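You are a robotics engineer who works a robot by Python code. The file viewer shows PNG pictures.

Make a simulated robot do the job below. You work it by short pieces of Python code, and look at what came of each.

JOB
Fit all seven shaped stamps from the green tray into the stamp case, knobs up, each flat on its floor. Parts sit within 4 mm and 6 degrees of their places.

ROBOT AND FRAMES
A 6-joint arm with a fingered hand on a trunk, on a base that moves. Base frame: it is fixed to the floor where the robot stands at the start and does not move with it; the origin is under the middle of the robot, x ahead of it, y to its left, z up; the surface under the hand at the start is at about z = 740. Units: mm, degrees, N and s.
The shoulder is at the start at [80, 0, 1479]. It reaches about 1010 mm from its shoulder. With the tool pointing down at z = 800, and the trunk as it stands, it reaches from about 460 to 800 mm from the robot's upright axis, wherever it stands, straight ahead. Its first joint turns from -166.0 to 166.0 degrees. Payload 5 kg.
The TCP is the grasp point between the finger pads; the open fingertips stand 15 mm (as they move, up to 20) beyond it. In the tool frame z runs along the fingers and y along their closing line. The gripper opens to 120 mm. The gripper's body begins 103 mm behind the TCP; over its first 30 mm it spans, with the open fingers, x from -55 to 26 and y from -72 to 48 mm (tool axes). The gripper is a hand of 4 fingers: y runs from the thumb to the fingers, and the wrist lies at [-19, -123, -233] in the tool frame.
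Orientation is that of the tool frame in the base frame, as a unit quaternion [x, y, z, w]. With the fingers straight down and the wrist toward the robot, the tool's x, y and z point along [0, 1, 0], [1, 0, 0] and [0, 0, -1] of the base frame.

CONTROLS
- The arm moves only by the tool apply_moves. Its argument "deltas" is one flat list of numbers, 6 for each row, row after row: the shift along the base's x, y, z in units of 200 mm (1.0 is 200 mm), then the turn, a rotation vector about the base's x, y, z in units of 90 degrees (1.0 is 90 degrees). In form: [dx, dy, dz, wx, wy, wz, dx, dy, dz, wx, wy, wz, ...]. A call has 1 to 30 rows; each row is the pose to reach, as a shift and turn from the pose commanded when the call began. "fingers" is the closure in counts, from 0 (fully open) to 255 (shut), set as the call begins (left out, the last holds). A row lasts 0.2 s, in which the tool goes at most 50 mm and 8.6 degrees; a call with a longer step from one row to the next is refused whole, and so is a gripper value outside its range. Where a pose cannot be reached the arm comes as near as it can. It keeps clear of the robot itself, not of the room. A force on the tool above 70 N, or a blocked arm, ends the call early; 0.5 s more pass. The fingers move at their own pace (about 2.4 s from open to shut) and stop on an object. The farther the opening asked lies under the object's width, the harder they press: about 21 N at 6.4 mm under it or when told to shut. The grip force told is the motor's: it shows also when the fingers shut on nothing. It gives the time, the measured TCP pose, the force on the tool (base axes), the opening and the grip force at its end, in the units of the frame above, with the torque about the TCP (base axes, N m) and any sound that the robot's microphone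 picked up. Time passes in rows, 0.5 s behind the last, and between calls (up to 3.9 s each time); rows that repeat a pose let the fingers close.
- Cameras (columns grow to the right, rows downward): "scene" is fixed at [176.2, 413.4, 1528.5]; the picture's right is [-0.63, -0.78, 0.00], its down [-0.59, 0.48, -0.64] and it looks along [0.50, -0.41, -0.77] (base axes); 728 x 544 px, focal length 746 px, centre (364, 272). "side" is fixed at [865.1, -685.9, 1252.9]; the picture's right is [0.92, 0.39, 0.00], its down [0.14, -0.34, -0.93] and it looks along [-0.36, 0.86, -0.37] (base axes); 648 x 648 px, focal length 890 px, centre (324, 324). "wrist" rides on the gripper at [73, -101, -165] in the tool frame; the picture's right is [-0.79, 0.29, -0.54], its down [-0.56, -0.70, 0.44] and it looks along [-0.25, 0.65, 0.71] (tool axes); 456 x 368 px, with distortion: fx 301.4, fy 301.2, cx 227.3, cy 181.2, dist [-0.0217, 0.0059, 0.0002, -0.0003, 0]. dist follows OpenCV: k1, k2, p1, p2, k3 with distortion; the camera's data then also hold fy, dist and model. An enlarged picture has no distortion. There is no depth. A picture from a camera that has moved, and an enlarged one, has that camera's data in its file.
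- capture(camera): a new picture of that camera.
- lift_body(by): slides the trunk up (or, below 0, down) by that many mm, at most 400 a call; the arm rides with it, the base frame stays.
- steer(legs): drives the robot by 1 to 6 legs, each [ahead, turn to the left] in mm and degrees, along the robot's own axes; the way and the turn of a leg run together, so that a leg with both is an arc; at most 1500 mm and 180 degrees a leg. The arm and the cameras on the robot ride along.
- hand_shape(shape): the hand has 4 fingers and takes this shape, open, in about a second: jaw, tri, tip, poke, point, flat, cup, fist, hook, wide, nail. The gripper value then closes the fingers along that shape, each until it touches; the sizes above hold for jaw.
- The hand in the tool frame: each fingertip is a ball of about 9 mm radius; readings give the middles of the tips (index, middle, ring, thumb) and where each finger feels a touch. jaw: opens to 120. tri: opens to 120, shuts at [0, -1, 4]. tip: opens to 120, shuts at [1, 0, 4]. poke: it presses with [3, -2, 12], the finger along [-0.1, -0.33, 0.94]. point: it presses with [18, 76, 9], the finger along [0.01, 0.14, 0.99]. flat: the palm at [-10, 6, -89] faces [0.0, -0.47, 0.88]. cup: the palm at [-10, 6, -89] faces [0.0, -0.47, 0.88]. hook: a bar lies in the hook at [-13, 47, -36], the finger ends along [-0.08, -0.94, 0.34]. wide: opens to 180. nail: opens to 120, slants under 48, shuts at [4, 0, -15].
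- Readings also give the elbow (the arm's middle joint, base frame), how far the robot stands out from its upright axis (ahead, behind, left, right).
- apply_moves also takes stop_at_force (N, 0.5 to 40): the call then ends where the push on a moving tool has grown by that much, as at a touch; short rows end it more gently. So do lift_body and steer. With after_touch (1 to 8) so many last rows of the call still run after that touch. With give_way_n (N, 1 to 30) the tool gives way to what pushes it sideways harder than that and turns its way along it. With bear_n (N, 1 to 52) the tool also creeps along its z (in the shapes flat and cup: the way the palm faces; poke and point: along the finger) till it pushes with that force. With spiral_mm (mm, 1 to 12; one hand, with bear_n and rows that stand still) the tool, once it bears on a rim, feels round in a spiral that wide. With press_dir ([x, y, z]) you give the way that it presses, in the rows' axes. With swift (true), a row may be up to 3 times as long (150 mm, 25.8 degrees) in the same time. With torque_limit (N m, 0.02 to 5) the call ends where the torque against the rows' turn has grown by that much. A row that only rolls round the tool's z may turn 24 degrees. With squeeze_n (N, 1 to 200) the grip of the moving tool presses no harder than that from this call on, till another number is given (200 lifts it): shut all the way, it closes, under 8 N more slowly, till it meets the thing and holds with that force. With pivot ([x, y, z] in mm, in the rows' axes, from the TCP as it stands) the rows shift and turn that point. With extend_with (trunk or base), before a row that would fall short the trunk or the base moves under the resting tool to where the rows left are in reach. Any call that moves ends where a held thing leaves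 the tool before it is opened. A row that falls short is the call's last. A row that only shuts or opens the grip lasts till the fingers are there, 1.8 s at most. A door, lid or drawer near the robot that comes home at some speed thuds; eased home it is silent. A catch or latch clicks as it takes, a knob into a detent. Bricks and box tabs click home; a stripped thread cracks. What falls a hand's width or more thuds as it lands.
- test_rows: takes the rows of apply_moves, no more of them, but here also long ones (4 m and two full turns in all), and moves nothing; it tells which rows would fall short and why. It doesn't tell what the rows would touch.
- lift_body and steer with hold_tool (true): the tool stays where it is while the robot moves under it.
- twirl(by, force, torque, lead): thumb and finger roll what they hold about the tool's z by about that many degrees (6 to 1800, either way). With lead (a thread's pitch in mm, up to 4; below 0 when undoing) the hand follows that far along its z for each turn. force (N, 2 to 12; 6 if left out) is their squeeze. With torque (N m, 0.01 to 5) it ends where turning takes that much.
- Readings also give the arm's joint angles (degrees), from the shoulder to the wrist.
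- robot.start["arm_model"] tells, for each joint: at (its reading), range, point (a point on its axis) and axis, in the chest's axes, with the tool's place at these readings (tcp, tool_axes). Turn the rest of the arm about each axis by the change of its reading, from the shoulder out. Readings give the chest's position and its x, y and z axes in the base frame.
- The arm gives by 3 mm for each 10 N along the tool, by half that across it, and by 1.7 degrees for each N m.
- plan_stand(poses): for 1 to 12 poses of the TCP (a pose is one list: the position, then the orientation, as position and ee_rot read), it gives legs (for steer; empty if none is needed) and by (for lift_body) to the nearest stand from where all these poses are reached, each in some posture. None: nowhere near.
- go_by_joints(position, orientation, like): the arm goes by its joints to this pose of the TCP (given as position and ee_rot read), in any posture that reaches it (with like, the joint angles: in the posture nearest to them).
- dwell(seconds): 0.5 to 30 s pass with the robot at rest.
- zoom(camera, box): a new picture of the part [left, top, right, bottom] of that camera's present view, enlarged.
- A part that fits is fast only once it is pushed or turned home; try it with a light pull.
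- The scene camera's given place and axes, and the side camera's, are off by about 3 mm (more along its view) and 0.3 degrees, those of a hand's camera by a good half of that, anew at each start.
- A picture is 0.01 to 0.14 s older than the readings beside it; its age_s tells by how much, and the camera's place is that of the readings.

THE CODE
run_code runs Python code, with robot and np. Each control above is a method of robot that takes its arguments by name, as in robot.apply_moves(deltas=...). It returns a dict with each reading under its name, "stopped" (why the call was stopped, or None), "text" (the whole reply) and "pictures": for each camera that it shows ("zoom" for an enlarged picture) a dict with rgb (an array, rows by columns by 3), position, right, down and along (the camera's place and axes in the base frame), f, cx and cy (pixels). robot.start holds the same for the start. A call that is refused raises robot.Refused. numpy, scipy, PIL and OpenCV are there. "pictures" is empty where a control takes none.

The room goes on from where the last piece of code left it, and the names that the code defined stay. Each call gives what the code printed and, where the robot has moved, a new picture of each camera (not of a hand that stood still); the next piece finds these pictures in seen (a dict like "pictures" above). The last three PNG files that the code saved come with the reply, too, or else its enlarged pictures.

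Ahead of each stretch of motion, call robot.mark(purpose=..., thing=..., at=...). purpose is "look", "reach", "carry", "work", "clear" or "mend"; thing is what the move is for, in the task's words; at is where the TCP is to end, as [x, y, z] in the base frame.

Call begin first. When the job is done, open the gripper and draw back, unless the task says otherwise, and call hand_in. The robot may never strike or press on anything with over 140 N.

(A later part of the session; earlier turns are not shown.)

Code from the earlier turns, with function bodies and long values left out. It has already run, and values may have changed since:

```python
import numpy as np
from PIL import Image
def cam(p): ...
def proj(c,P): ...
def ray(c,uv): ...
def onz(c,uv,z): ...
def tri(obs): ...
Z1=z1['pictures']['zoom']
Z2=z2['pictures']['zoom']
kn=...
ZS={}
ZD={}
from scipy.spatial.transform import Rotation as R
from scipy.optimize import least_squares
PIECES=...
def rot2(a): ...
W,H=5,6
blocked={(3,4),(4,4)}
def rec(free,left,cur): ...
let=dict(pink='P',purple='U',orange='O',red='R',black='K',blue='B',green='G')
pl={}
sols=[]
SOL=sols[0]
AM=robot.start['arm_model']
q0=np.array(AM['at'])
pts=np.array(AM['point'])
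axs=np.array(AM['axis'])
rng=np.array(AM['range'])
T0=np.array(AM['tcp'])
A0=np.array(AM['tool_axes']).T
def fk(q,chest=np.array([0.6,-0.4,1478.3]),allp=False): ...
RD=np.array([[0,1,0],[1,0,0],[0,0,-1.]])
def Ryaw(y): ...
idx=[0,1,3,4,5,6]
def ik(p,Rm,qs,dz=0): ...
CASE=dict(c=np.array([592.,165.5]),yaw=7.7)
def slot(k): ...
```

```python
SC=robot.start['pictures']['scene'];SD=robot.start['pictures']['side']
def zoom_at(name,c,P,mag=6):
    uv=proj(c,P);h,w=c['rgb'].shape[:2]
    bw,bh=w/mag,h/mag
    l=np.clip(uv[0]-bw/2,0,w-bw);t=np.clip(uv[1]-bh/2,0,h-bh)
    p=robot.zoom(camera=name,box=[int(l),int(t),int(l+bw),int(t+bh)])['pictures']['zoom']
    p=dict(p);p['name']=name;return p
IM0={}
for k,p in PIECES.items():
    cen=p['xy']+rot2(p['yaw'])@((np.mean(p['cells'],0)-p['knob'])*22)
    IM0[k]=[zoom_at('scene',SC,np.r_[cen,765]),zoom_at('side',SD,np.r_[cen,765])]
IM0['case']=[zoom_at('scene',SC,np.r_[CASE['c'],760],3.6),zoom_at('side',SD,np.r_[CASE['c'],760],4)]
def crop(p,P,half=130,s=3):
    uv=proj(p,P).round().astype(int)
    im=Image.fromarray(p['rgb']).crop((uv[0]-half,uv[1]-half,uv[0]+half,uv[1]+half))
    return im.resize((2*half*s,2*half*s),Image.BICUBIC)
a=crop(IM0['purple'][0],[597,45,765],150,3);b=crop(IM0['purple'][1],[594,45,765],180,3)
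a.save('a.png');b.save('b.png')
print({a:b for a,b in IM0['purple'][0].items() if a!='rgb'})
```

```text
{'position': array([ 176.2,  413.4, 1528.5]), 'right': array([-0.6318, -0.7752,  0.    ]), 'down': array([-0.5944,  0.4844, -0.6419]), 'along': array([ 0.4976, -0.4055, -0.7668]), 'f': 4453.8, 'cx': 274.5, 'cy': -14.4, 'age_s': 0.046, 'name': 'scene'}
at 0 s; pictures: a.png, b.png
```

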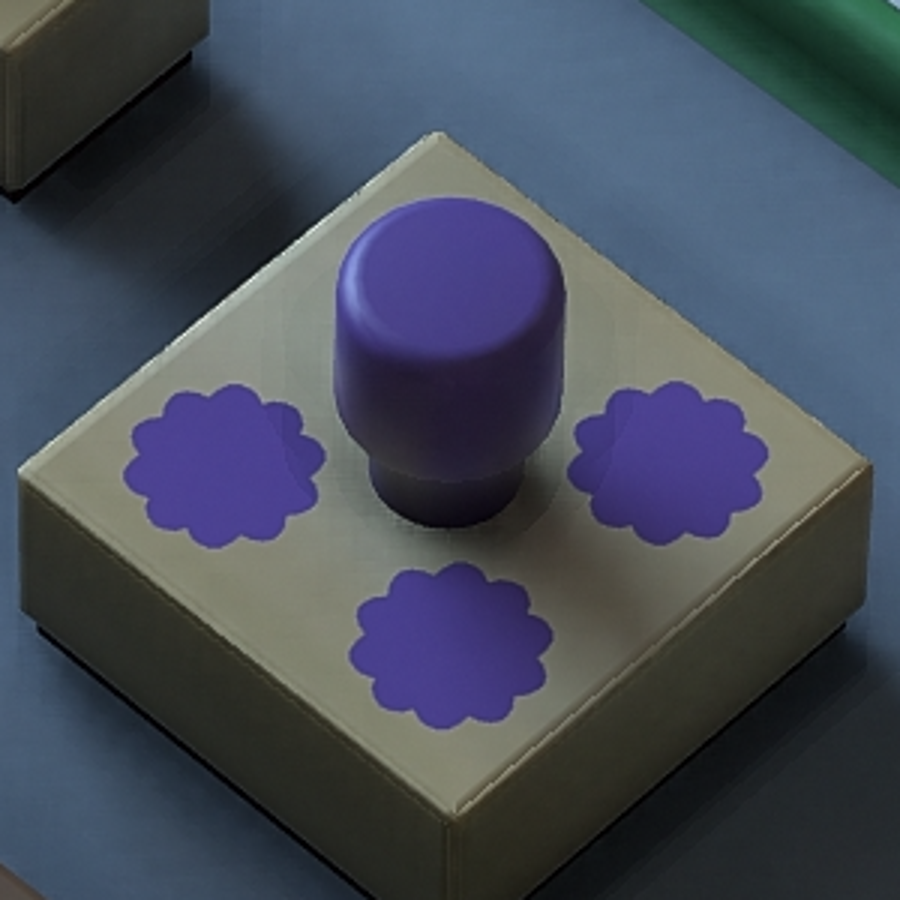

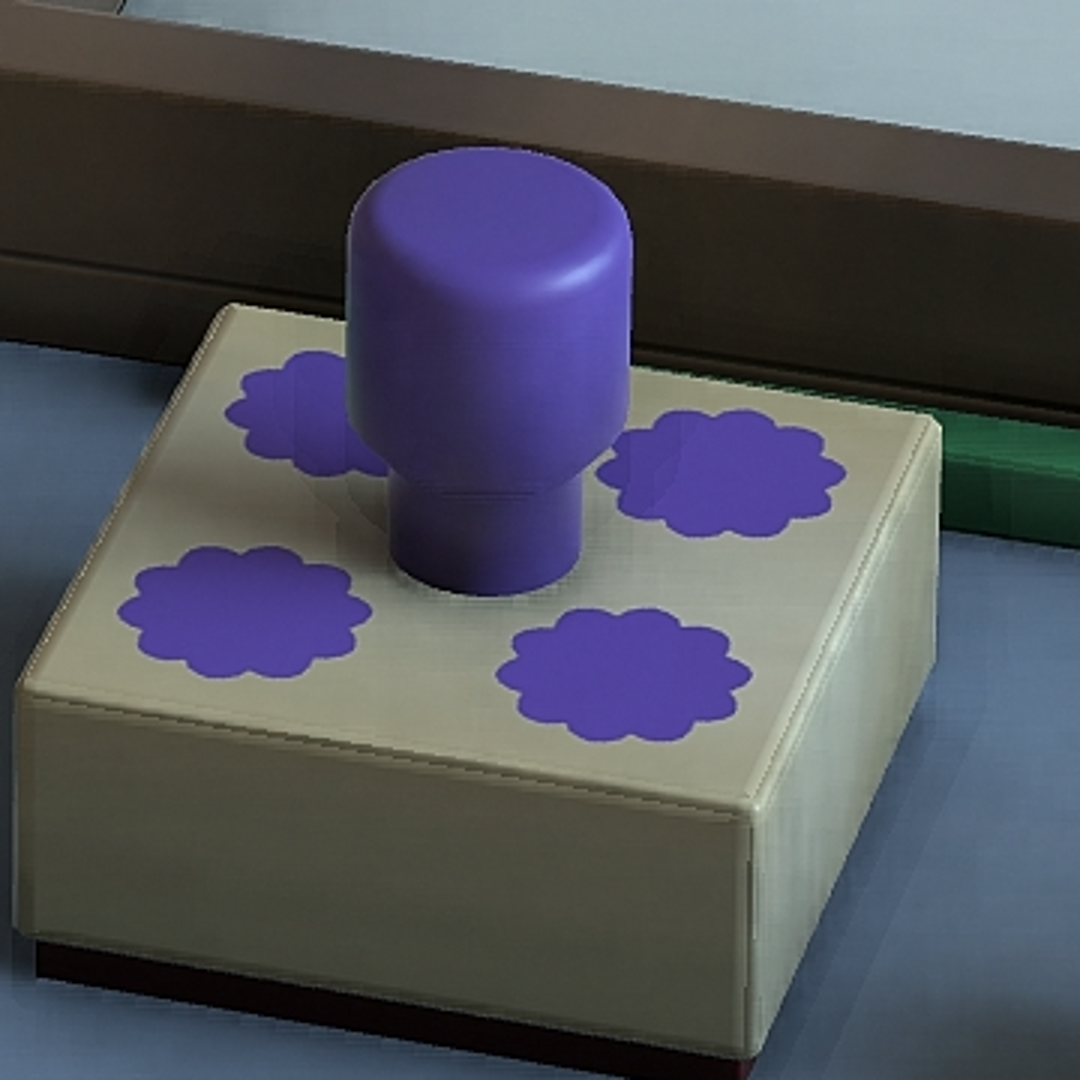

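```python
from scipy.ndimage import map_coordinates, gaussian_filter, gaussian_filter1d
from PIL import ImageDraw
def outline(cells):
    E={}
    cs=set(cells)
    for (i,j) in cells:
        for (di,dj),a,b in (((0,-1),(i-.5,j-.5),(i+.5,j-.5)),((1,0),(i+.5,j-.5),(i+.5,j+.5)),((0,1),(i+.5,j+.5),(i-.5,j+.5)),((-1,0),(i-.5,j+.5),(i-.5,j-.5))):
            if (i+di,j+dj) not in cs:E[a]=b
    s=min(E);L=[s]
    while E[L[-1]]!=s:L.append(E[L[-1]])
    L=np.array(L);d=np.roll(L,-1,0)-L;dp=np.roll(d,1,0)
    keep=np.abs(dp[:,0]*d[:,1]-dp[:,1]*d[:,0])>0
    V=L[keep];d=d[keep];dp=dp[keep]
    n=np.c_[d[:,1],-d[:,0]];npv=np.c_[dp[:,1],-dp[:,0]]
    return V,n+npv,n,(dp[:,0]*d[:,1]-dp[:,1]*d[:,0])>0
DIM=dict(pitch=22.,g=.8,hw=15.,hr=18.,rk=8.,zt=762.,ci=.8,co=8.8,zc=763.,zi=760.,gi=.8,zf=747.)
DN=list(DIM)
def dv(**k):
    M=np.zeros((3,len(DN)+1))
    for n,v in k.items(): M[:,-1 if n=='c' else DN.index(n)]=v
    return M
def dvec(D): return np.array([D[n] for n in DN]+[1.])
B=.22
def samples(k,step=2.5):
    out=[] # (M,T,inside offset,kind,normals)
    if k=='case':
        V,O,N,cv=outline([(i,j) for i in range(5) for j in range(6)]);V=V-(2,2.5)
        for a in range(4):
            b=(a+1)%4;L=np.linalg.norm(V[b]-V[a])*22;T=np.r_[(V[b]-V[a])*22/L,0]
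            for s in np.arange(3,L-2,step*1.5)/L:
                p=np.r_[V[a]*(1-s)+V[b]*s,0];n=np.r_[N[a],0]
                out.append((dv(pitch=p,ci=n,zc=[0,0,1]),T,n*2,'ci',-n))
                out.append((dv(pitch=p,co=n,zc=[0,0,1]),T,-n*2,'co',n))
                out.append((dv(pitch=p,ci=n,zf=[0,0,1]),T,np.array([0,0,2.]),'cf',-n))
        V,O,N,cv=outline([(3,4),(4,4)]);V=V-(2,2.5)
        for a in range(4):
            b=(a+1)%4;L=np.linalg.norm(V[b]-V[a])*22;T=np.r_[(V[b]-V[a])*22/L,0]
            for s in np.arange(3,L-2,step)/L:
                p=np.r_[V[a]*(1-s)+V[b]*s,0];n=np.r_[N[a],0]
                out.append((dv(pitch=p,gi=-n,zi=[0,0,1]),T,-n*1,'ink',n))
    else:
        V,O,N,cv=outline(PIECES[k]['cells']);V=V-PIECES[k]['knob']
        for a in range(len(V)):
            b=(a+1)%len(V);L=np.linalg.norm(V[b]-V[a])*22;T=np.r_[(V[b]-V[a])*22/L,0];n=np.r_[N[a],0]
            for s in np.arange(3,L-2.4,step)/L:
                p=np.r_[V[a]*(1-s)+V[b]*s,0]
                out.append((dv(pitch=p,g=-n,c=-n*B+[0,0,-B]),T,-n*1.6+[0,0,B],'top',n))
                out.append((dv(pitch=p,g=-n,hw=[0,0,-1],c=-n*B+[0,0,B]),T,np.array([0,0,2.]),'bot',n))
            if cv[a]:
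                o=np.r_[O[a],0]
                for z in np.arange(2.5,13.5,2):
                    out.append((dv(pitch=np.r_[V[a],0],g=-o,c=-o*B+[0,0,-z]),np.array([0,0,1.]),np.zeros(3),'ver',np.r_[N[a]-0,0]*1+0*o if False else o))
    return dict(M=np.array([o[0] for o in out]),T=np.array([o[1] for o in out]),I=np.array([o[2] for o in out]),kind=np.array([o[3] for o in out]),N=np.array([o[4] for o in out]))
SM={k:samples(k) for k in list(PIECES)+['case']}
def boxes(k,D):
    pt=D['pitch']
    if k=='case':
        a,b=2.5*pt+D['ci'],3*pt+D['ci'];A,Bb=2.5*pt+D['co'],3*pt+D['co'];z=D['zc']
        return [([-A,-Bb,744],[-a,Bb,z]),([a,-Bb,744],[A,Bb,z]),([-A,-Bb,744],[A,-b,z]),([-A,b,744],[A,Bb,z]),([.5*pt+D['gi'],pt+D['gi'],744],[2.5*pt-D['gi'],2*pt-D['gi'],D['zi']])]
    cs=set(PIECES[k]['cells']);kb=np.array(PIECES[k]['knob']);L=[];h=pt/2-D['g']
    for c in cs:
        p=(np.array(c)-kb)*pt
        L.append(([p[0]-h,p[1]-h,-D['hr']+1],[p[0]+h+(pt if (c[0]+1,c[1]) in cs else 0),p[1]+h,0]))
        if (c[0],c[1]+1) in cs:L.append(([p[0]-h,p[1]-h,-D['hr']+1],[p[0]+h,p[1]+h+pt,0]))
    return L
def occluded(P,C,poses,D,own,caps=()):
    occ=np.zeros(len(P),bool)
    for k,(Rm,t) in poses.items():
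        o=(P-t)@Rm;d=(C-P)@Rm;d/=np.linalg.norm(d,axis=1)[:,None];d=np.where(np.abs(d)<1e-9,1e-9,d)
        m=-.55 if k==own else .6
        for lo,hi in boxes(k,D):
            t1=(np.array(lo)-m-o)/d;t2=(np.array(hi)+m-o)/d
            tn=np.minimum(t1,t2).max(1);tf=np.maximum(t1,t2).min(1)
            occ|=(tn<tf)&(tf>(0 if k==own else 1.5))
        if k!='case':
            for z,r in ((2,6.5),(6,7),(10,9),(14,9),(18,9),(20,9)):
                v=np.array([0,0,z])-o;s=(v*d).sum(1)
                occ|=(s>0)&(np.linalg.norm(v-s[:,None]*d,axis=1)<r+.5)
    d=C-P;d/=np.linalg.norm(d,axis=1)[:,None]
    for c,r in caps:
        v=c-P;s=(v*d).sum(1);occ|=(s>0)&(np.linalg.norm(v-s[:,None]*d,axis=1)<r)
    return occ
CC=dict(scene=np.zeros(6),side=np.zeros(6),wrist=np.zeros(6))
def corr(p,cc=None,jit=None):
    x=(cc or CC)[p['name']]
    A=np.array([p['right'],p['down'],p['along']]).T
    U,_,Vt=np.linalg.svd(A);A=U@Vt
    pos=p['position']+A@x[:3];A2=A@R.from_rotvec(np.radians(x[3:])).as_matrix()
    c=dict(position=pos,right=A2[:,0],down=A2[:,1],along=A2[:,2],f=p['f'],cx=p['cx']-.5,cy=p['cy']-.5)
    for q in ('fy','dist'):
        if q in p:c[q]=p[q]
    return c
def measure(p,k,poses,D,rng_mm=1.5,caps=(),cc=None,thr=2.0):
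    c=corr(p,cc);Rm,t=poses[k];s=SM[k]
    P=(s['M']@dvec(D))@Rm.T+t;T=s['T']@Rm.T;N=s['N']@Rm.T
    v=c['position']-P;dist=np.linalg.norm(v,axis=1);v/=dist[:,None]
    ok=~occluded(P,c['position'],poses,D,k,caps)
    nd=(N*v).sum(1)
    ok&=~(np.isin(s['kind'],['bot','cf'])&(nd<.2))
    ok&=~(np.isin(s['kind'],['top','ci','co','ink'])&(nd>-.03)&(nd<.15))
    ok&=~((s['kind']=='ink')&(nd>0))
    vl=v@Rm;a=vl[:,0]*s['N'][:,0];b=vl[:,1]*s['N'][:,1]
    ok&=~((s['kind']=='ver')&~((a*b<0)&(np.maximum(a,b)>.15)))
    uv=proj(c,P);tv=proj(c,P+T)-uv;sc=c['f']/dist;tl=np.linalg.norm(tv,axis=1);tv/=tl[:,None];nv=np.c_[-tv[:,1],tv[:,0]]
    h,w=p['rgb'].shape[:2]
    mg=rng_mm*sc+6
    ok&=(uv[:,0]>mg)&(uv[:,0]<w-mg)&(uv[:,1]>mg)&(uv[:,1]<h-mg)&(((P-c['position'])@c['along'])>20)
    if 'g' not in p: p['g']=np.sqrt(p['rgb'].astype(float)+4)*16
    res=[]
    for i in np.where(ok)[0]:
        n=int(np.ceil(rng_mm*sc[i]))+4;o=np.arange(-n,n+.1,.5);al=np.linspace(-1,1,7)*min(1.1*tl[i],6)
        G=uv[i]+o[:,None,None]*nv[i]+al[None,:,None]*tv[i]
        pr=np.stack([map_coordinates(p['g'][...,ch],[G[...,1],G[...,0]],order=1,mode='nearest').mean(1) for ch in range(3)],1)
        g=np.linalg.norm(gaussian_filter1d(pr,max(2.,.5*sc[i]),axis=0,order=1),axis=1)*2
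        j=8+np.argmax(g[8:-8])
        if j<=8 or j>=len(g)-9 or g[j]<thr:continue
        dl=.5*(g[j-1]-g[j+1])/(g[j-1]-2*g[j]+g[j+1]-1e-9)
        sil=not(s['kind'][i] in('top','ci','co') and nd[i]>0)
        res.append((i,uv[i]+(o[j]+dl*.5)*nv[i],nv[i],sc[i],1. if sil else .6))
    if not res:return None
    return dict(p=p,k=k,i=np.array([r[0] for r in res]),uv=np.array([r[1] for r in res]),n=np.array([r[2] for r in res]),sc=np.array([r[3] for r in res]),w=np.array([r[4] for r in res]))
def resid(m,pose,D,cc=None):
    c=corr(m['p'],cc);P=(SM[m['k']]['M'][m['i']]@dvec(D))@pose[0].T+pose[1]
    return ((proj(c,P)-m['uv'])*m['n']).sum(1)/m['sc']
def Rz(a):return R.from_euler('z',a,degrees=True).as_matrix()
def overlay(p,poses,D,ms=(),s=1.5,cc=None,keys=None):
    h,w=p['rgb'].shape[:2];im=Image.fromarray(p['rgb']).resize((int(w*s),int(h*s)),Image.BICUBIC);dr=ImageDraw.Draw(im);c=corr(p,cc)
    for k,(Rm,t) in poses.items():
        if keys and k not in keys: continue
        P=(SM[k]['M']@dvec(D))@Rm.T+t;ok=~occluded(P,c['position'],poses,D,k)
        for u,v in (proj(c,P[ok])+.5)*s: dr.ellipse([u-1,v-1,u+1,v+1],fill=(255,255,0))
    for m in ms:
        if m['p'] is p:
            for u,v in (m['uv']+.5)*s: dr.ellipse([u-1,v-1,u+1,v+1],fill=(255,0,0))
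    return im
# initial guess: scene camera as given, side camera shifted by hand-picked points
X0={k:np.r_[onz(Z1,kn[k][0],787)[:2],PIECES[k]['yaw']] for k in PIECES}
X0['case']=np.r_[594.4,167,7.7]
def mkposes(X,D): return {k:(Rz(x[2]),np.r_[x[:2],0 if k=='case' else D['zt']]) for k,x in X.items()}
pairs=[(ZS['case'],(383,48),ZD['case'],(520,383)),(ZS['case'],(625,238),ZD['case'],(31,312)),(ZS['case'],(329,512),ZD['case'],(168,65)),(ZS['case'],(85,289),ZD['case'],(599,118))]+[(Z1,a,Z2,b) for a,b in kn.values()]
for z_ in list(ZS.values())+[Z1]: z_['name']='scene'
for z_ in list(ZD.values())+[Z2]: z_['name']='side'
SIG=dict(scene=np.array([2.5,2.5,4,.25,.25,.25]),side=np.array([2.5,2.5,4,.25,.25,.25]),wrist=np.array([1.4,1.4,2.2,.15,.15,.15]))
def f(x):
    cc=dict(scene=x[:6],side=x[6:12]);r=[x[:6]/SIG['scene'],x[6:12]/SIG['side']]
    for a,u,b,v in pairs:r.append([tri([(corr(a,cc),u),(corr(b,cc),v)])[1][0]/.3])
    return np.concatenate(r)
r=least_squares(f,np.zeros(12));CC['scene']=r.x[:6];CC['side']=r.x[6:];print(r.x.round(2))
PP=[tri([(corr(a),u),(corr(b),v)])[0] for a,u,b,v in pairs];print(np.round(PP,1))
X0['case'][:2]=np.mean(PP[:4],0)[:2];DIM['zc']=np.mean(PP[:4],0)[2]
for i,k in enumerate(kn):X0[k][:2]=PP[4+i][:2]
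print(tri([(corr(ZS['a']),(630,416)),(corr(ZD['case']),(66,461))]),tri([(corr(ZS['a']),(534,341)),(corr(ZD['case']),(238,490))]),tri([(corr(ZS['case']),(290,284)),(corr(ZD['case']),(387,175))]))
```

```text
[ 0.25  0.92  1.58 -0.21  0.14  0.07  0.37 -0.93 -1.38  0.09 -0.03 -0.12]
[[661.1 102.5 763.5]
 [535.5  86.  763.8]
 [516.1 233.2 763.6]
 [641.7 249.9 763.8]
 [766.7  68.6 786.5]
 [671.4  41.4 787.1]
 [590.8  46.6 787.2]
 [735.8 160.  786.8]
 [689.8 244.4 786.9]
 [677.9 312.6 786.3]
 [552.8 279.2 786.6]]
(array([571.00402924,  24.20656585, 764.03581062]), [np.float64(0.02919990761716013), np.float64(0.02919990761710622)]) (array([613.6979005 ,  28.63976538, 764.23606094]), [np.float64(0.21909767021447543), np.float64(0.2190976702144345)]) (array([596.87204394, 192.07182209, 764.35763199]), [np.float64(0.2632131126929341), np.float64(0.26321311269291703)])
at 0 s; pictures: none, as the robot has not moved
```

```python
DIM.update(zt=764.,zi=764.,zc=763.7,zf=749.)
keys=list(X0)
FREE=['g','hw','zt','ci','co','zc','zi','gi','zf','pitch']
def bundle0(ms):
    def un(x):
        cc=dict(scene=x[:6],side=x[6:12],wrist=CC['wrist']);D=dict(DIM);D.update(zip(FREE,x[12:12+len(FREE)]))
        X={k:x[12+len(FREE)+3*i:][:3] for i,k in enumerate(keys)};return cc,D,X
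    def f(x):
        cc,D,X=un(x);ps=mkposes(X,D)
        r=[x[:6]/SIG['scene'],x[6:12]/SIG['side'],[(D['pitch']-22)/.02]]
        for m in ms:
            e=resid(m,ps[m['k']],D,cc)*m['w']/.2
            r.append(np.sign(e)*np.sqrt(np.log1p(e*e))*.5)
        return np.concatenate(r)
    x=np.r_[CC['scene'],CC['side'],[DIM[n] for n in FREE],np.concatenate([X0[k] for k in keys])]
    r=least_squares(f,x,x_scale='jac',max_nfev=25);return un(r.x)
for rg in (2.,1.2,.9):
    ps=mkposes(X0,DIM)
    ms=[m for k in keys for p in IM0[k] for m in [measure(p,k,ps,DIM,rg)] if m]
    CC,DIM,X0=bundle0(ms)
ps=mkposes(X0,DIM)
print({k:v.round(2) for k,v in CC.items()},{k:round(v,2) for k,v in DIM.items()})
for k in keys:print(k,X0[k].round(2))
for m in ms:
    e=resid(m,ps[m['k']],DIM);print(m['k'],m['p']['name'],len(e),np.median(np.abs(e)).round(2))
MS0=ms
overlay(IM0['case'][0],ps,DIM,ms).save('a.png');overlay(IM0['case'][1],ps,DIM,ms).save('b.png');overlay(IM0['red'][0],ps,DIM,ms).save('c.png')
```

```text
{'scene': array([ 0.29,  2.2 ,  0.25, -0.01,  0.17,  0.12]), 'side': array([ 1.03, -0.92, -4.53,  0.13, -0.01, -0.04]), 'wrist': array([0., 0., 0., 0., 0., 0.])} {'pitch': np.float64(22.0), 'g': np.float64(0.39), 'hw': np.float64(16.93), 'hr': 18.0, 'rk': 8.0, 'zt': np.float64(765.87), 'ci': np.float64(0.73), 'co': np.float64(8.53), 'zc': np.float64(765.0), 'zi': np.float64(765.28), 'gi': np.float64(0.98), 'zf': np.float64(751.89)}
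pink [672.7   40.06   6.49]
purple [591.41  46.18   6.06]
orange [768.7   66.73 139.93]
red [737.68 159.2  157.23]
black [691.35 244.27  27.88]
blue [679.71 312.27 -27.54]
green [553.97 278.92 -27.31]
case [589.83 166.87   7.49]
pink scene 115 0.07
pink side 86 0.04
purple scene 104 0.07
purple side 71 0.04
orange scene 57 0.06
orange side 91 0.1
red scene 89 0.05
red side 141 0.09
black scene 98 0.12
black side 93 0.16
blue scene 82 0.05
blue side 93 0.04
green scene 100 0.08
green side 105 0.06
case scene 326 0.08
case side 289 0.13
at 0 s; pictures: a.png, b.png, c.png
```

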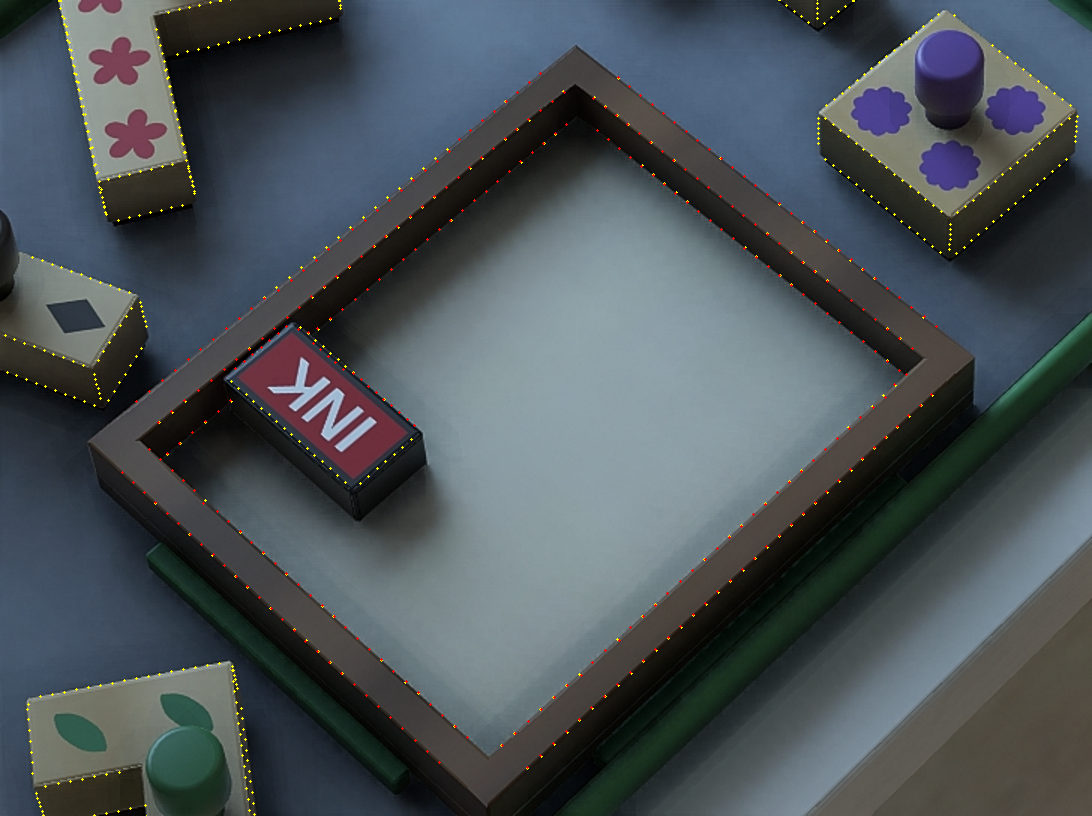

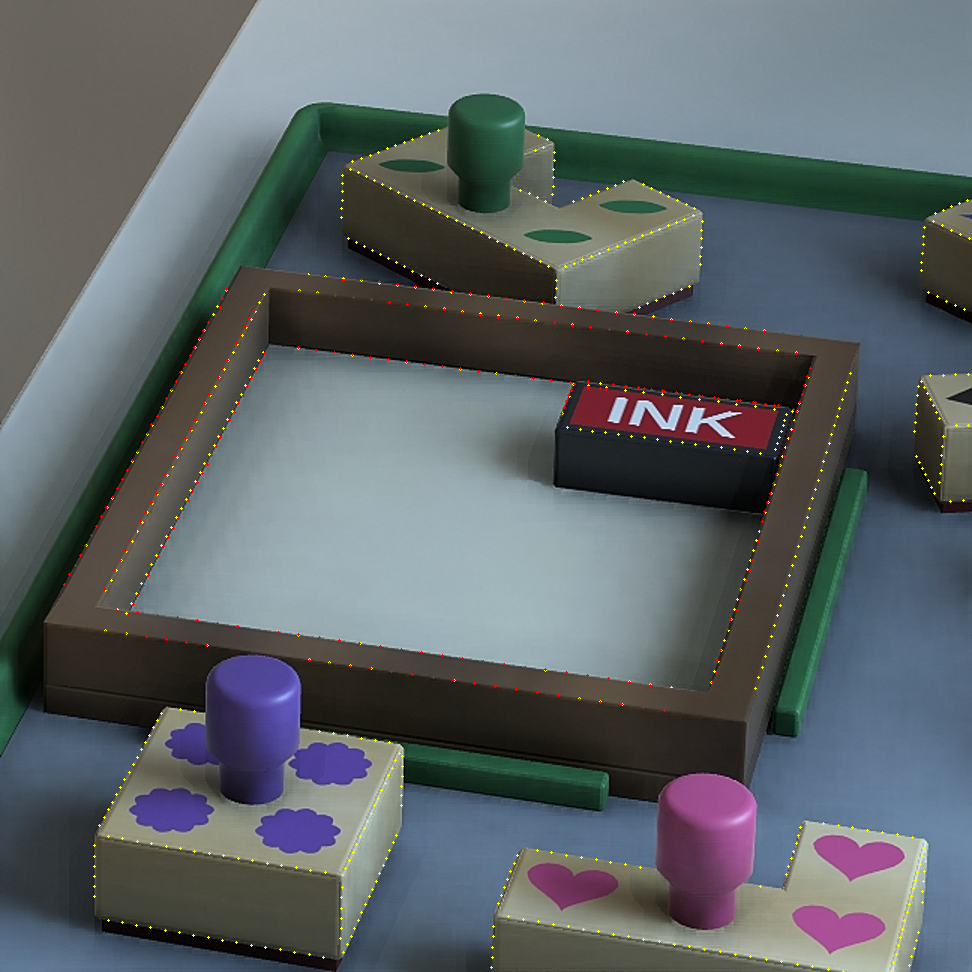

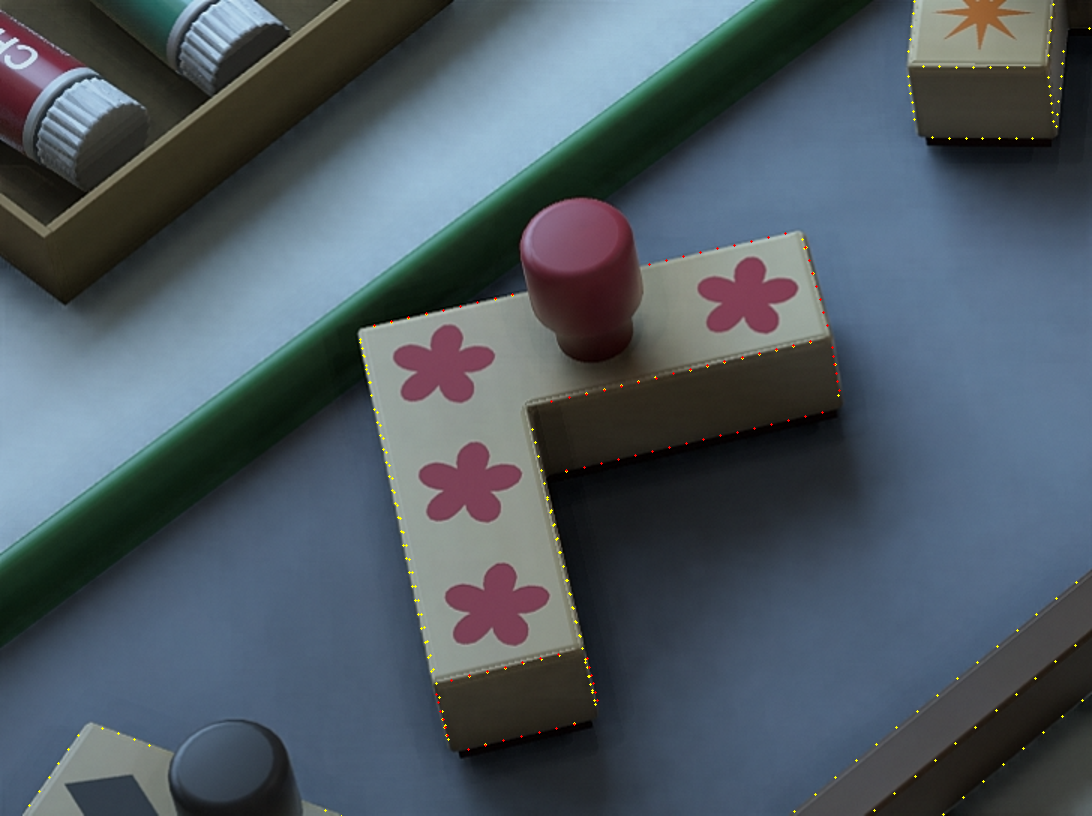

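```python
LOG=[]
def pose_of(r): return R.from_quat(r['ee_rot']).as_matrix(),np.array(r['position'],float)
def show(r):
    global LAST
    LAST=r;LOG.append({k:v for k,v in r.items() if k!='pictures'})
    Rm,p=pose_of(r);e=R.from_matrix(Rm@RD.T).as_rotvec(degrees=True)
    print('t',r['clock'],'pos',p,'rot',e.round(2),'F',r['wrist_force'],'M',r['moment'],'open',r['opening'],'grip',r['finger_force'],'stop',r['stopped'])
    print('   tips',r['fingertips'],{k:v for k,v in r.items() if k not in robot.start and k!='pictures'})
def rows_to(wps,vmax=42.,wmax=7.5,nmin=3):
    """wps: list of (position, R) after the commanded pose; smooth path with eased ends"""
    P=[CMD[1]]+[np.array(w[0],float) for w in wps];Q=[CMD[0]]+[w[1] for w in wps]
    rv=[R.from_matrix(q@CMD[0].T).as_rotvec(degrees=True) for q in Q]
    Y=np.c_[np.array(P)-CMD[1],rv]
    cost=np.maximum(np.linalg.norm(np.diff(Y[:,:3],axis=0),axis=1)/vmax,np.linalg.norm(np.diff(Y[:,3:],axis=0),axis=1)/wmax)+1e-6
    s=np.r_[0,np.cumsum(cost)];tot=s[-1]
    n=max(nmin,int(np.ceil(tot))+2)
    v=np.minimum(1,np.minimum(np.arange(n)+.6,n-np.arange(n)-.6)/2.);u=np.cumsum(v)/v.sum()*tot
    return np.stack([np.interp(u,s,Y[:,j]) for j in range(6)],1)
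def run_rows(rows,**kw):
    global CMD
    d=(np.array(rows)/[200,200,200,90,90,90]).ravel().tolist()
    r=robot.apply_moves(deltas=d,**kw)
    if r['stopped'] is None: CMD=(R.from_rotvec(rows[-1][3:],degrees=True).as_matrix()@CMD[0],CMD[1]+np.array(rows[-1][:3]))
    else: CMD=pose_of(r);print(r['text'])
    show(r);return r
def go(wps,vmax=42.,wmax=7.5,nmin=3,hold=0,**kw):
    rows=rows_to(wps,vmax,wmax,nmin)
    if hold: rows=np.r_[rows,[rows[-1]]*hold]
    return run_rows(rows,**kw)
robot.mark(purpose='reach',thing='purple stamp',at=[591.4,46.2,781])
r=robot.hand_shape(shape='tri');show(r)
r=robot.lift_body(by=-100);show(r)
CMD=(RD,pose_of(r)[1])
tgt=[(np.r_[X0['purple'][:2],822],Ryaw(45))]
rows=rows_to([(np.r_[588,10,845],Ryaw(42))]+tgt)
print(robot.test_rows(deltas=(rows/[200,200,200,90,90,90]).ravel().tolist())['text'])
r=run_rows(rows,fingers=165)
print(r['text'])
```

```text
t 0.9 pos [ 561.7 -314.9  996.6] rot [0. 0. 0.] F [-0.2, 0.4, 0.9] M [-0.02, 0.03, -0.04] open 118.3 grip 0.0 stop None
   tips [[11.2, 68.1, 4.0], [-12.4, 69.2, 5.2], [-33.0, -7.5, -63.1], [-0.2, -69.5, 1.8]] {}
t 2.7 pos [ 561.9 -316.6  897.6] rot [0. 0. 0.] F [0.6, 0.8, 0.2] M [0.0, 0.03, 0.01] open 118.3 grip 0.1 stop None
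   tips [[11.2, 68.1, 4.0], [-10.6, 68.9, 4.8], [-33.2, -8.0, -64.7], [-0.2, -69.5, 1.8]] {}
every row is in reach
fingertips at the last pose, as now bent (base frame): [[632.0, 104.0, 817.0], [648.0, 89.0, 816.0], [609.0, 19.0, 886.0], [542.0, -2.0, 819.0]]
t 5.3 pos [590.5  46.  821.4] rot [-0.17  0.33 45.08] F [-0.2, 0.0, -0.6] M [-0.01, 0.0, 0.02] open 43.3 grip 0.1 stop None
   tips [[10.5, 30.3, 5.5], [-11.8, 30.8, 4.9], [-33.2, -8.0, -64.7], [-0.1, -31.6, 2.7]] {"joints allow a turn about the tool's z of": [140.0, -70.0]}
clock: 5.3
position: [590.5, 46.0, 821.4]
ee_rot: [0.382, 0.924, -0.003, -0.001]
wrist_force: [-0.2, 0.0, -0.6]
moment: [-0.01, 0.0, 0.02]
opening: 43.3
finger_force: 0.1
shape: tri
fingertips: [[10.5, 30.3, 5.5], [-11.8, 30.8, 4.9], [-33.2, -8.0, -64.7], [-0.1, -31.6, 2.7]]
joint angles: [6.9, 9.7, 0.0, 98.6, 28.2, -84.2, -48.8]
elbow: [186.7, -11.8, 987.2]
joints allow a turn about the tool's z of: [140.0, -70.0]
trunk travel left (down, up): [-658.0, 182.0]
robot x, y, heading: [5.4, 1.0, -0.1]
stands out: [660.0, 296.0, 338.0, 338.0]
chest position: [-0.0, 0.2, 1379.6]
chest axes: [[1.0, 0.0, -0.0001], [0.0, 1.0, 0.0], [0.0001, 0.0, 1.0]]
at 5 s; pictures: scene, wrist, side
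```

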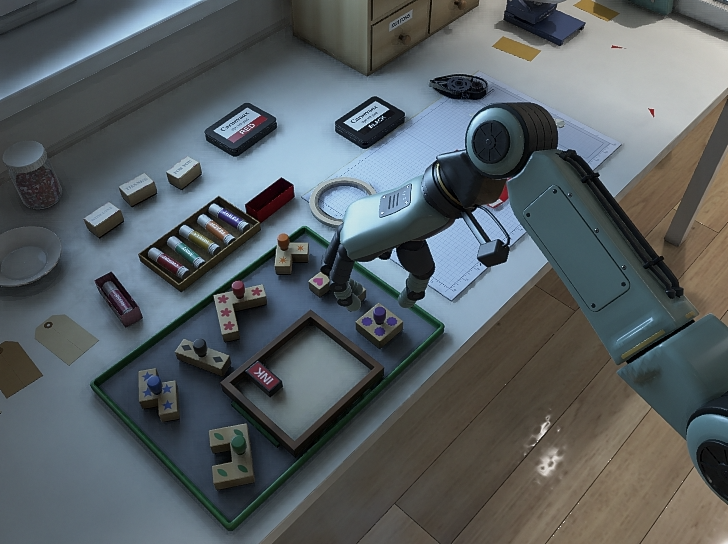

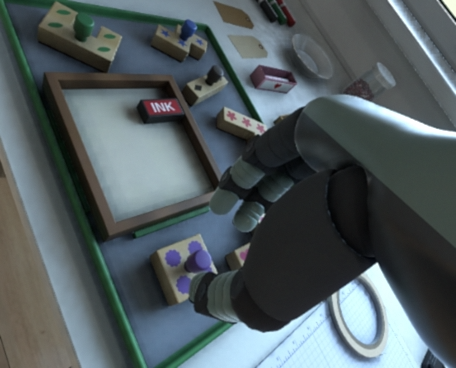

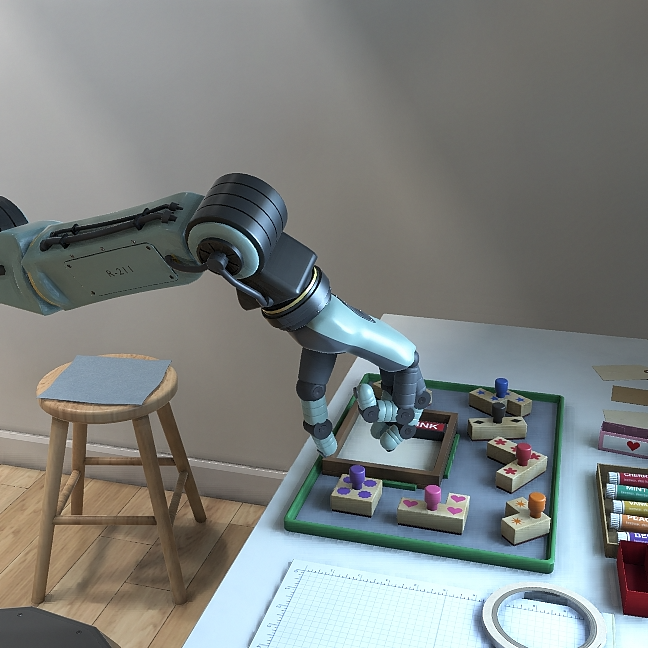

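```python
def wz(box):
    p=dict(robot.zoom(camera='wrist',box=box)['pictures']['zoom']);p['name']='wrist';return p
def wzoom(P,mag):
    return zoom_at('wrist',seen['wrist'],P,mag)
print({a:b for a,b in seen['wrist'].items() if a!='rgb'})
W1=[wzoom(np.r_[X0['purple'][:2],765],3.5),wzoom(np.r_[X0['case'][:2],760],2),wzoom([600,280,765],2.2)]
print({a:b for a,b in W1[0].items() if a!='rgb'},W1[0]['rgb'].shape)
ps=mkposes(X0,DIM)
for p,n in zip(W1,'abc'):overlay(p,ps,DIM,s=2).save(n+'.png')
```

```text
{'position': array([467.9,  26.3, 987.1]), 'right': array([ 0.7634, -0.352 ,  0.5417]), 'down': array([-0.0991, -0.8924, -0.4402]), 'along': array([ 0.6384,  0.2823, -0.7161]), 'f': 301.4, 'cx': 227.3, 'cy': 181.2, 'fy': 301.2, 'dist': array([-0.0217,  0.0059,  0.0002, -0.0003,  0.    ]), 'model': 'radial', 'age_s': 0.025}
{'position': array([467.9,  26.3, 987.1]), 'right': array([ 0.7634, -0.352 ,  0.5417]), 'down': array([-0.0991, -0.8924, -0.4402]), 'along': array([ 0.6384,  0.2823, -0.7161]), 'f': 1050.7, 'cx': 372.7, 'cy': -105.8, 'age_s': 0.025, 'name': 'wrist'} (373, 456, 3)
at 5 s; pictures: a.png, b.png, c.png
```

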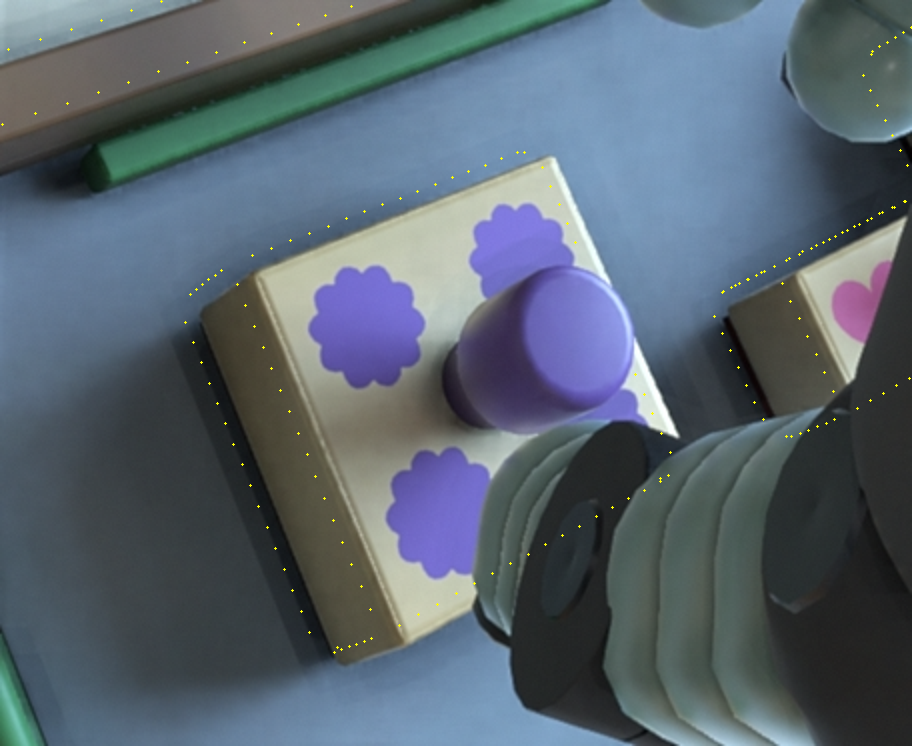

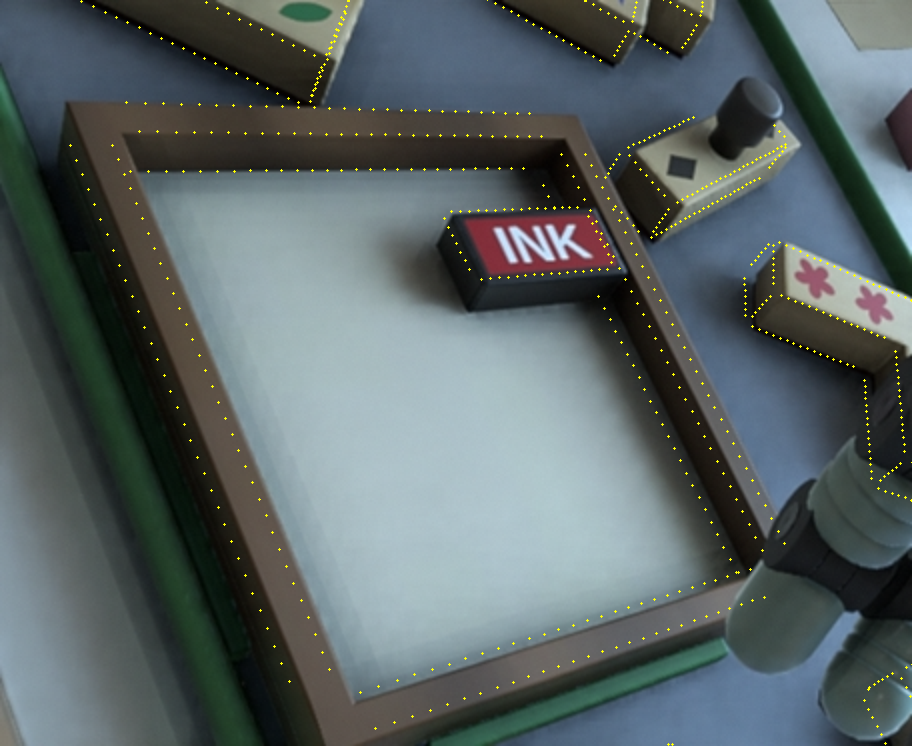

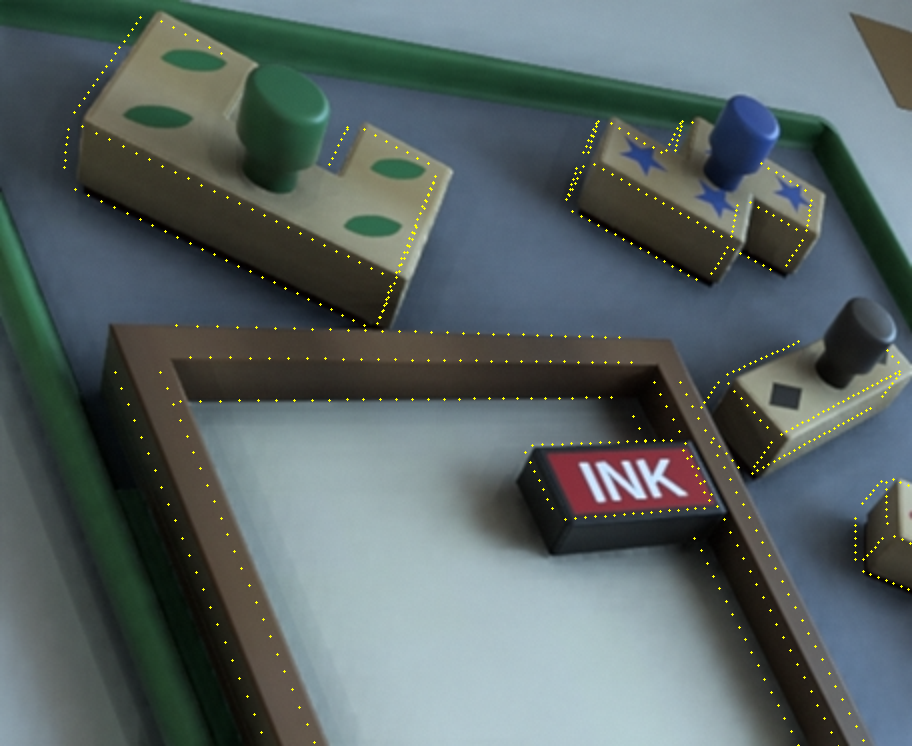

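```python
def handcaps(r):
    Rm,p=pose_of(r);tp=np.array(r['fingertips']);L=[]
    def chain(pts,rs):
        for a,b,ra,rb in zip(pts[:-1],pts[1:],rs[:-1],rs[1:]):
            for s in np.linspace(0,1,6):L.append((p+Rm@(np.array(a)*(1-s)+np.array(b)*s),ra*(1-s)+rb*s))
    for i in (0,1):
        t=tp[i];chain([t,t+[0,12,-17],[t[0],t[1]*.4+42,-38],[t[0],35,-88]],[11.5,15,17,19])
    t=tp[3];chain([t,t+[0,-10,-22],[0,t[1]*.5-34,-48],[-5,-50,-105]],[11.5,16,20,27])
    chain([tp[2],[-35,25,-45],[-35,35,-80]],[12,17,18])
    chain([[-15,20,-105],[-15,-50,-160],[-19,-123,-233]],[45,50,55])
    return L
VIEWS=[] # wrist stops
def add_view(ims,r,static):
    v=dict(ims=ims,r=r,caps=handcaps(r),jit=np.zeros(6),static=dict(static),ms=[]);VIEWS.append(v);return v
def vcc(v,cc=None):
    cc=dict(cc or CC);cc['wrist']=cc['wrist']+v['jit'];return cc
JS=np.array([.25,.25,.25,.05,.05,.05])
def rob(e): return np.sign(e)*np.sqrt(np.log1p(e*e))*.5
def fit_jit(v,rgs=(3.5,2,1.2,.9)):
    ps=v['static']
    for rg in rgs:
        ms=[m for k in ps for p in v['ims'] for m in [measure(p,k,ps,DIM,rg,v['caps'],vcc(v))] if m and len(m['i'])>5]
        def f(x):
            cc=dict(CC);cc['wrist']=CC['wrist']+x
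            return np.concatenate([x/[3,3,3,.4,.4,.4]]+[rob(resid(m,ps[m['k']],DIM,cc)*m['w']/(.2*rg)) for m in ms])
        v['jit']=least_squares(f,v['jit']).x
    v['ms']=ms
    return [(m['k'],len(m['i']),np.median(np.abs(resid(m,ps[m['k']],DIM,vcc(v)))).round(2)) for m in ms]
v=add_view(W1,LAST,mkposes(X0,DIM))
print(fit_jit(v),v['jit'].round(2))
def drawcaps(im,p,caps,s,cc=None):
    dr=ImageDraw.Draw(im);c=corr(p,cc)
    for q,r_ in caps:
        z=(q-c['position'])@c['along']
        if z<30:continue
        u,w=(proj(c,q)+.5)*s;rr=r_*c['f']/z*s;dr.ellipse([u-rr,w-rr,u+rr,w+rr],outline=(0,255,255))
    return im
Rm,p=pose_of(LAST);tips=[(p+Rm@np.array(t),9) for t in LAST['fingertips']]
HF=[wzoom(p,3.5),zoom_at('scene',seen['scene'],p+[0,0,-10],6),zoom_at('side',seen['side'],p+[0,0,-10],6)]
drawcaps(overlay(HF[0],v['static'],DIM,s=2),HF[0],tips,2).save('a.png')
drawcaps(overlay(HF[1],v['static'],DIM,s=1.5),HF[1],tips,1.5).save('b.png')
drawcaps(overlay(HF[2],v['static'],DIM,s=1.5),HF[2],tips,1.5).save('c.png')
```

```text
[('pink', 10, np.float64(0.11)), ('purple', 71, np.float64(0.09)), ('red', 68, np.float64(0.12)), ('red', 14, np.float64(0.07)), ('black', 68, np.float64(0.24)), ('black', 57, np.float64(0.27)), ('blue', 24, np.float64(0.55)), ('blue', 84, np.float64(0.16)), ('green', 25, np.float64(0.05)), ('green', 84, np.float64(0.16)), ('case', 16, np.float64(0.26)), ('case', 301, np.float64(0.13)), ('case', 207, np.float64(0.13))] [-2.14 -1.58  1.02 -0.1  -0.15 -0.31]
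at 5 s; pictures: a.png, b.png, c.png
```

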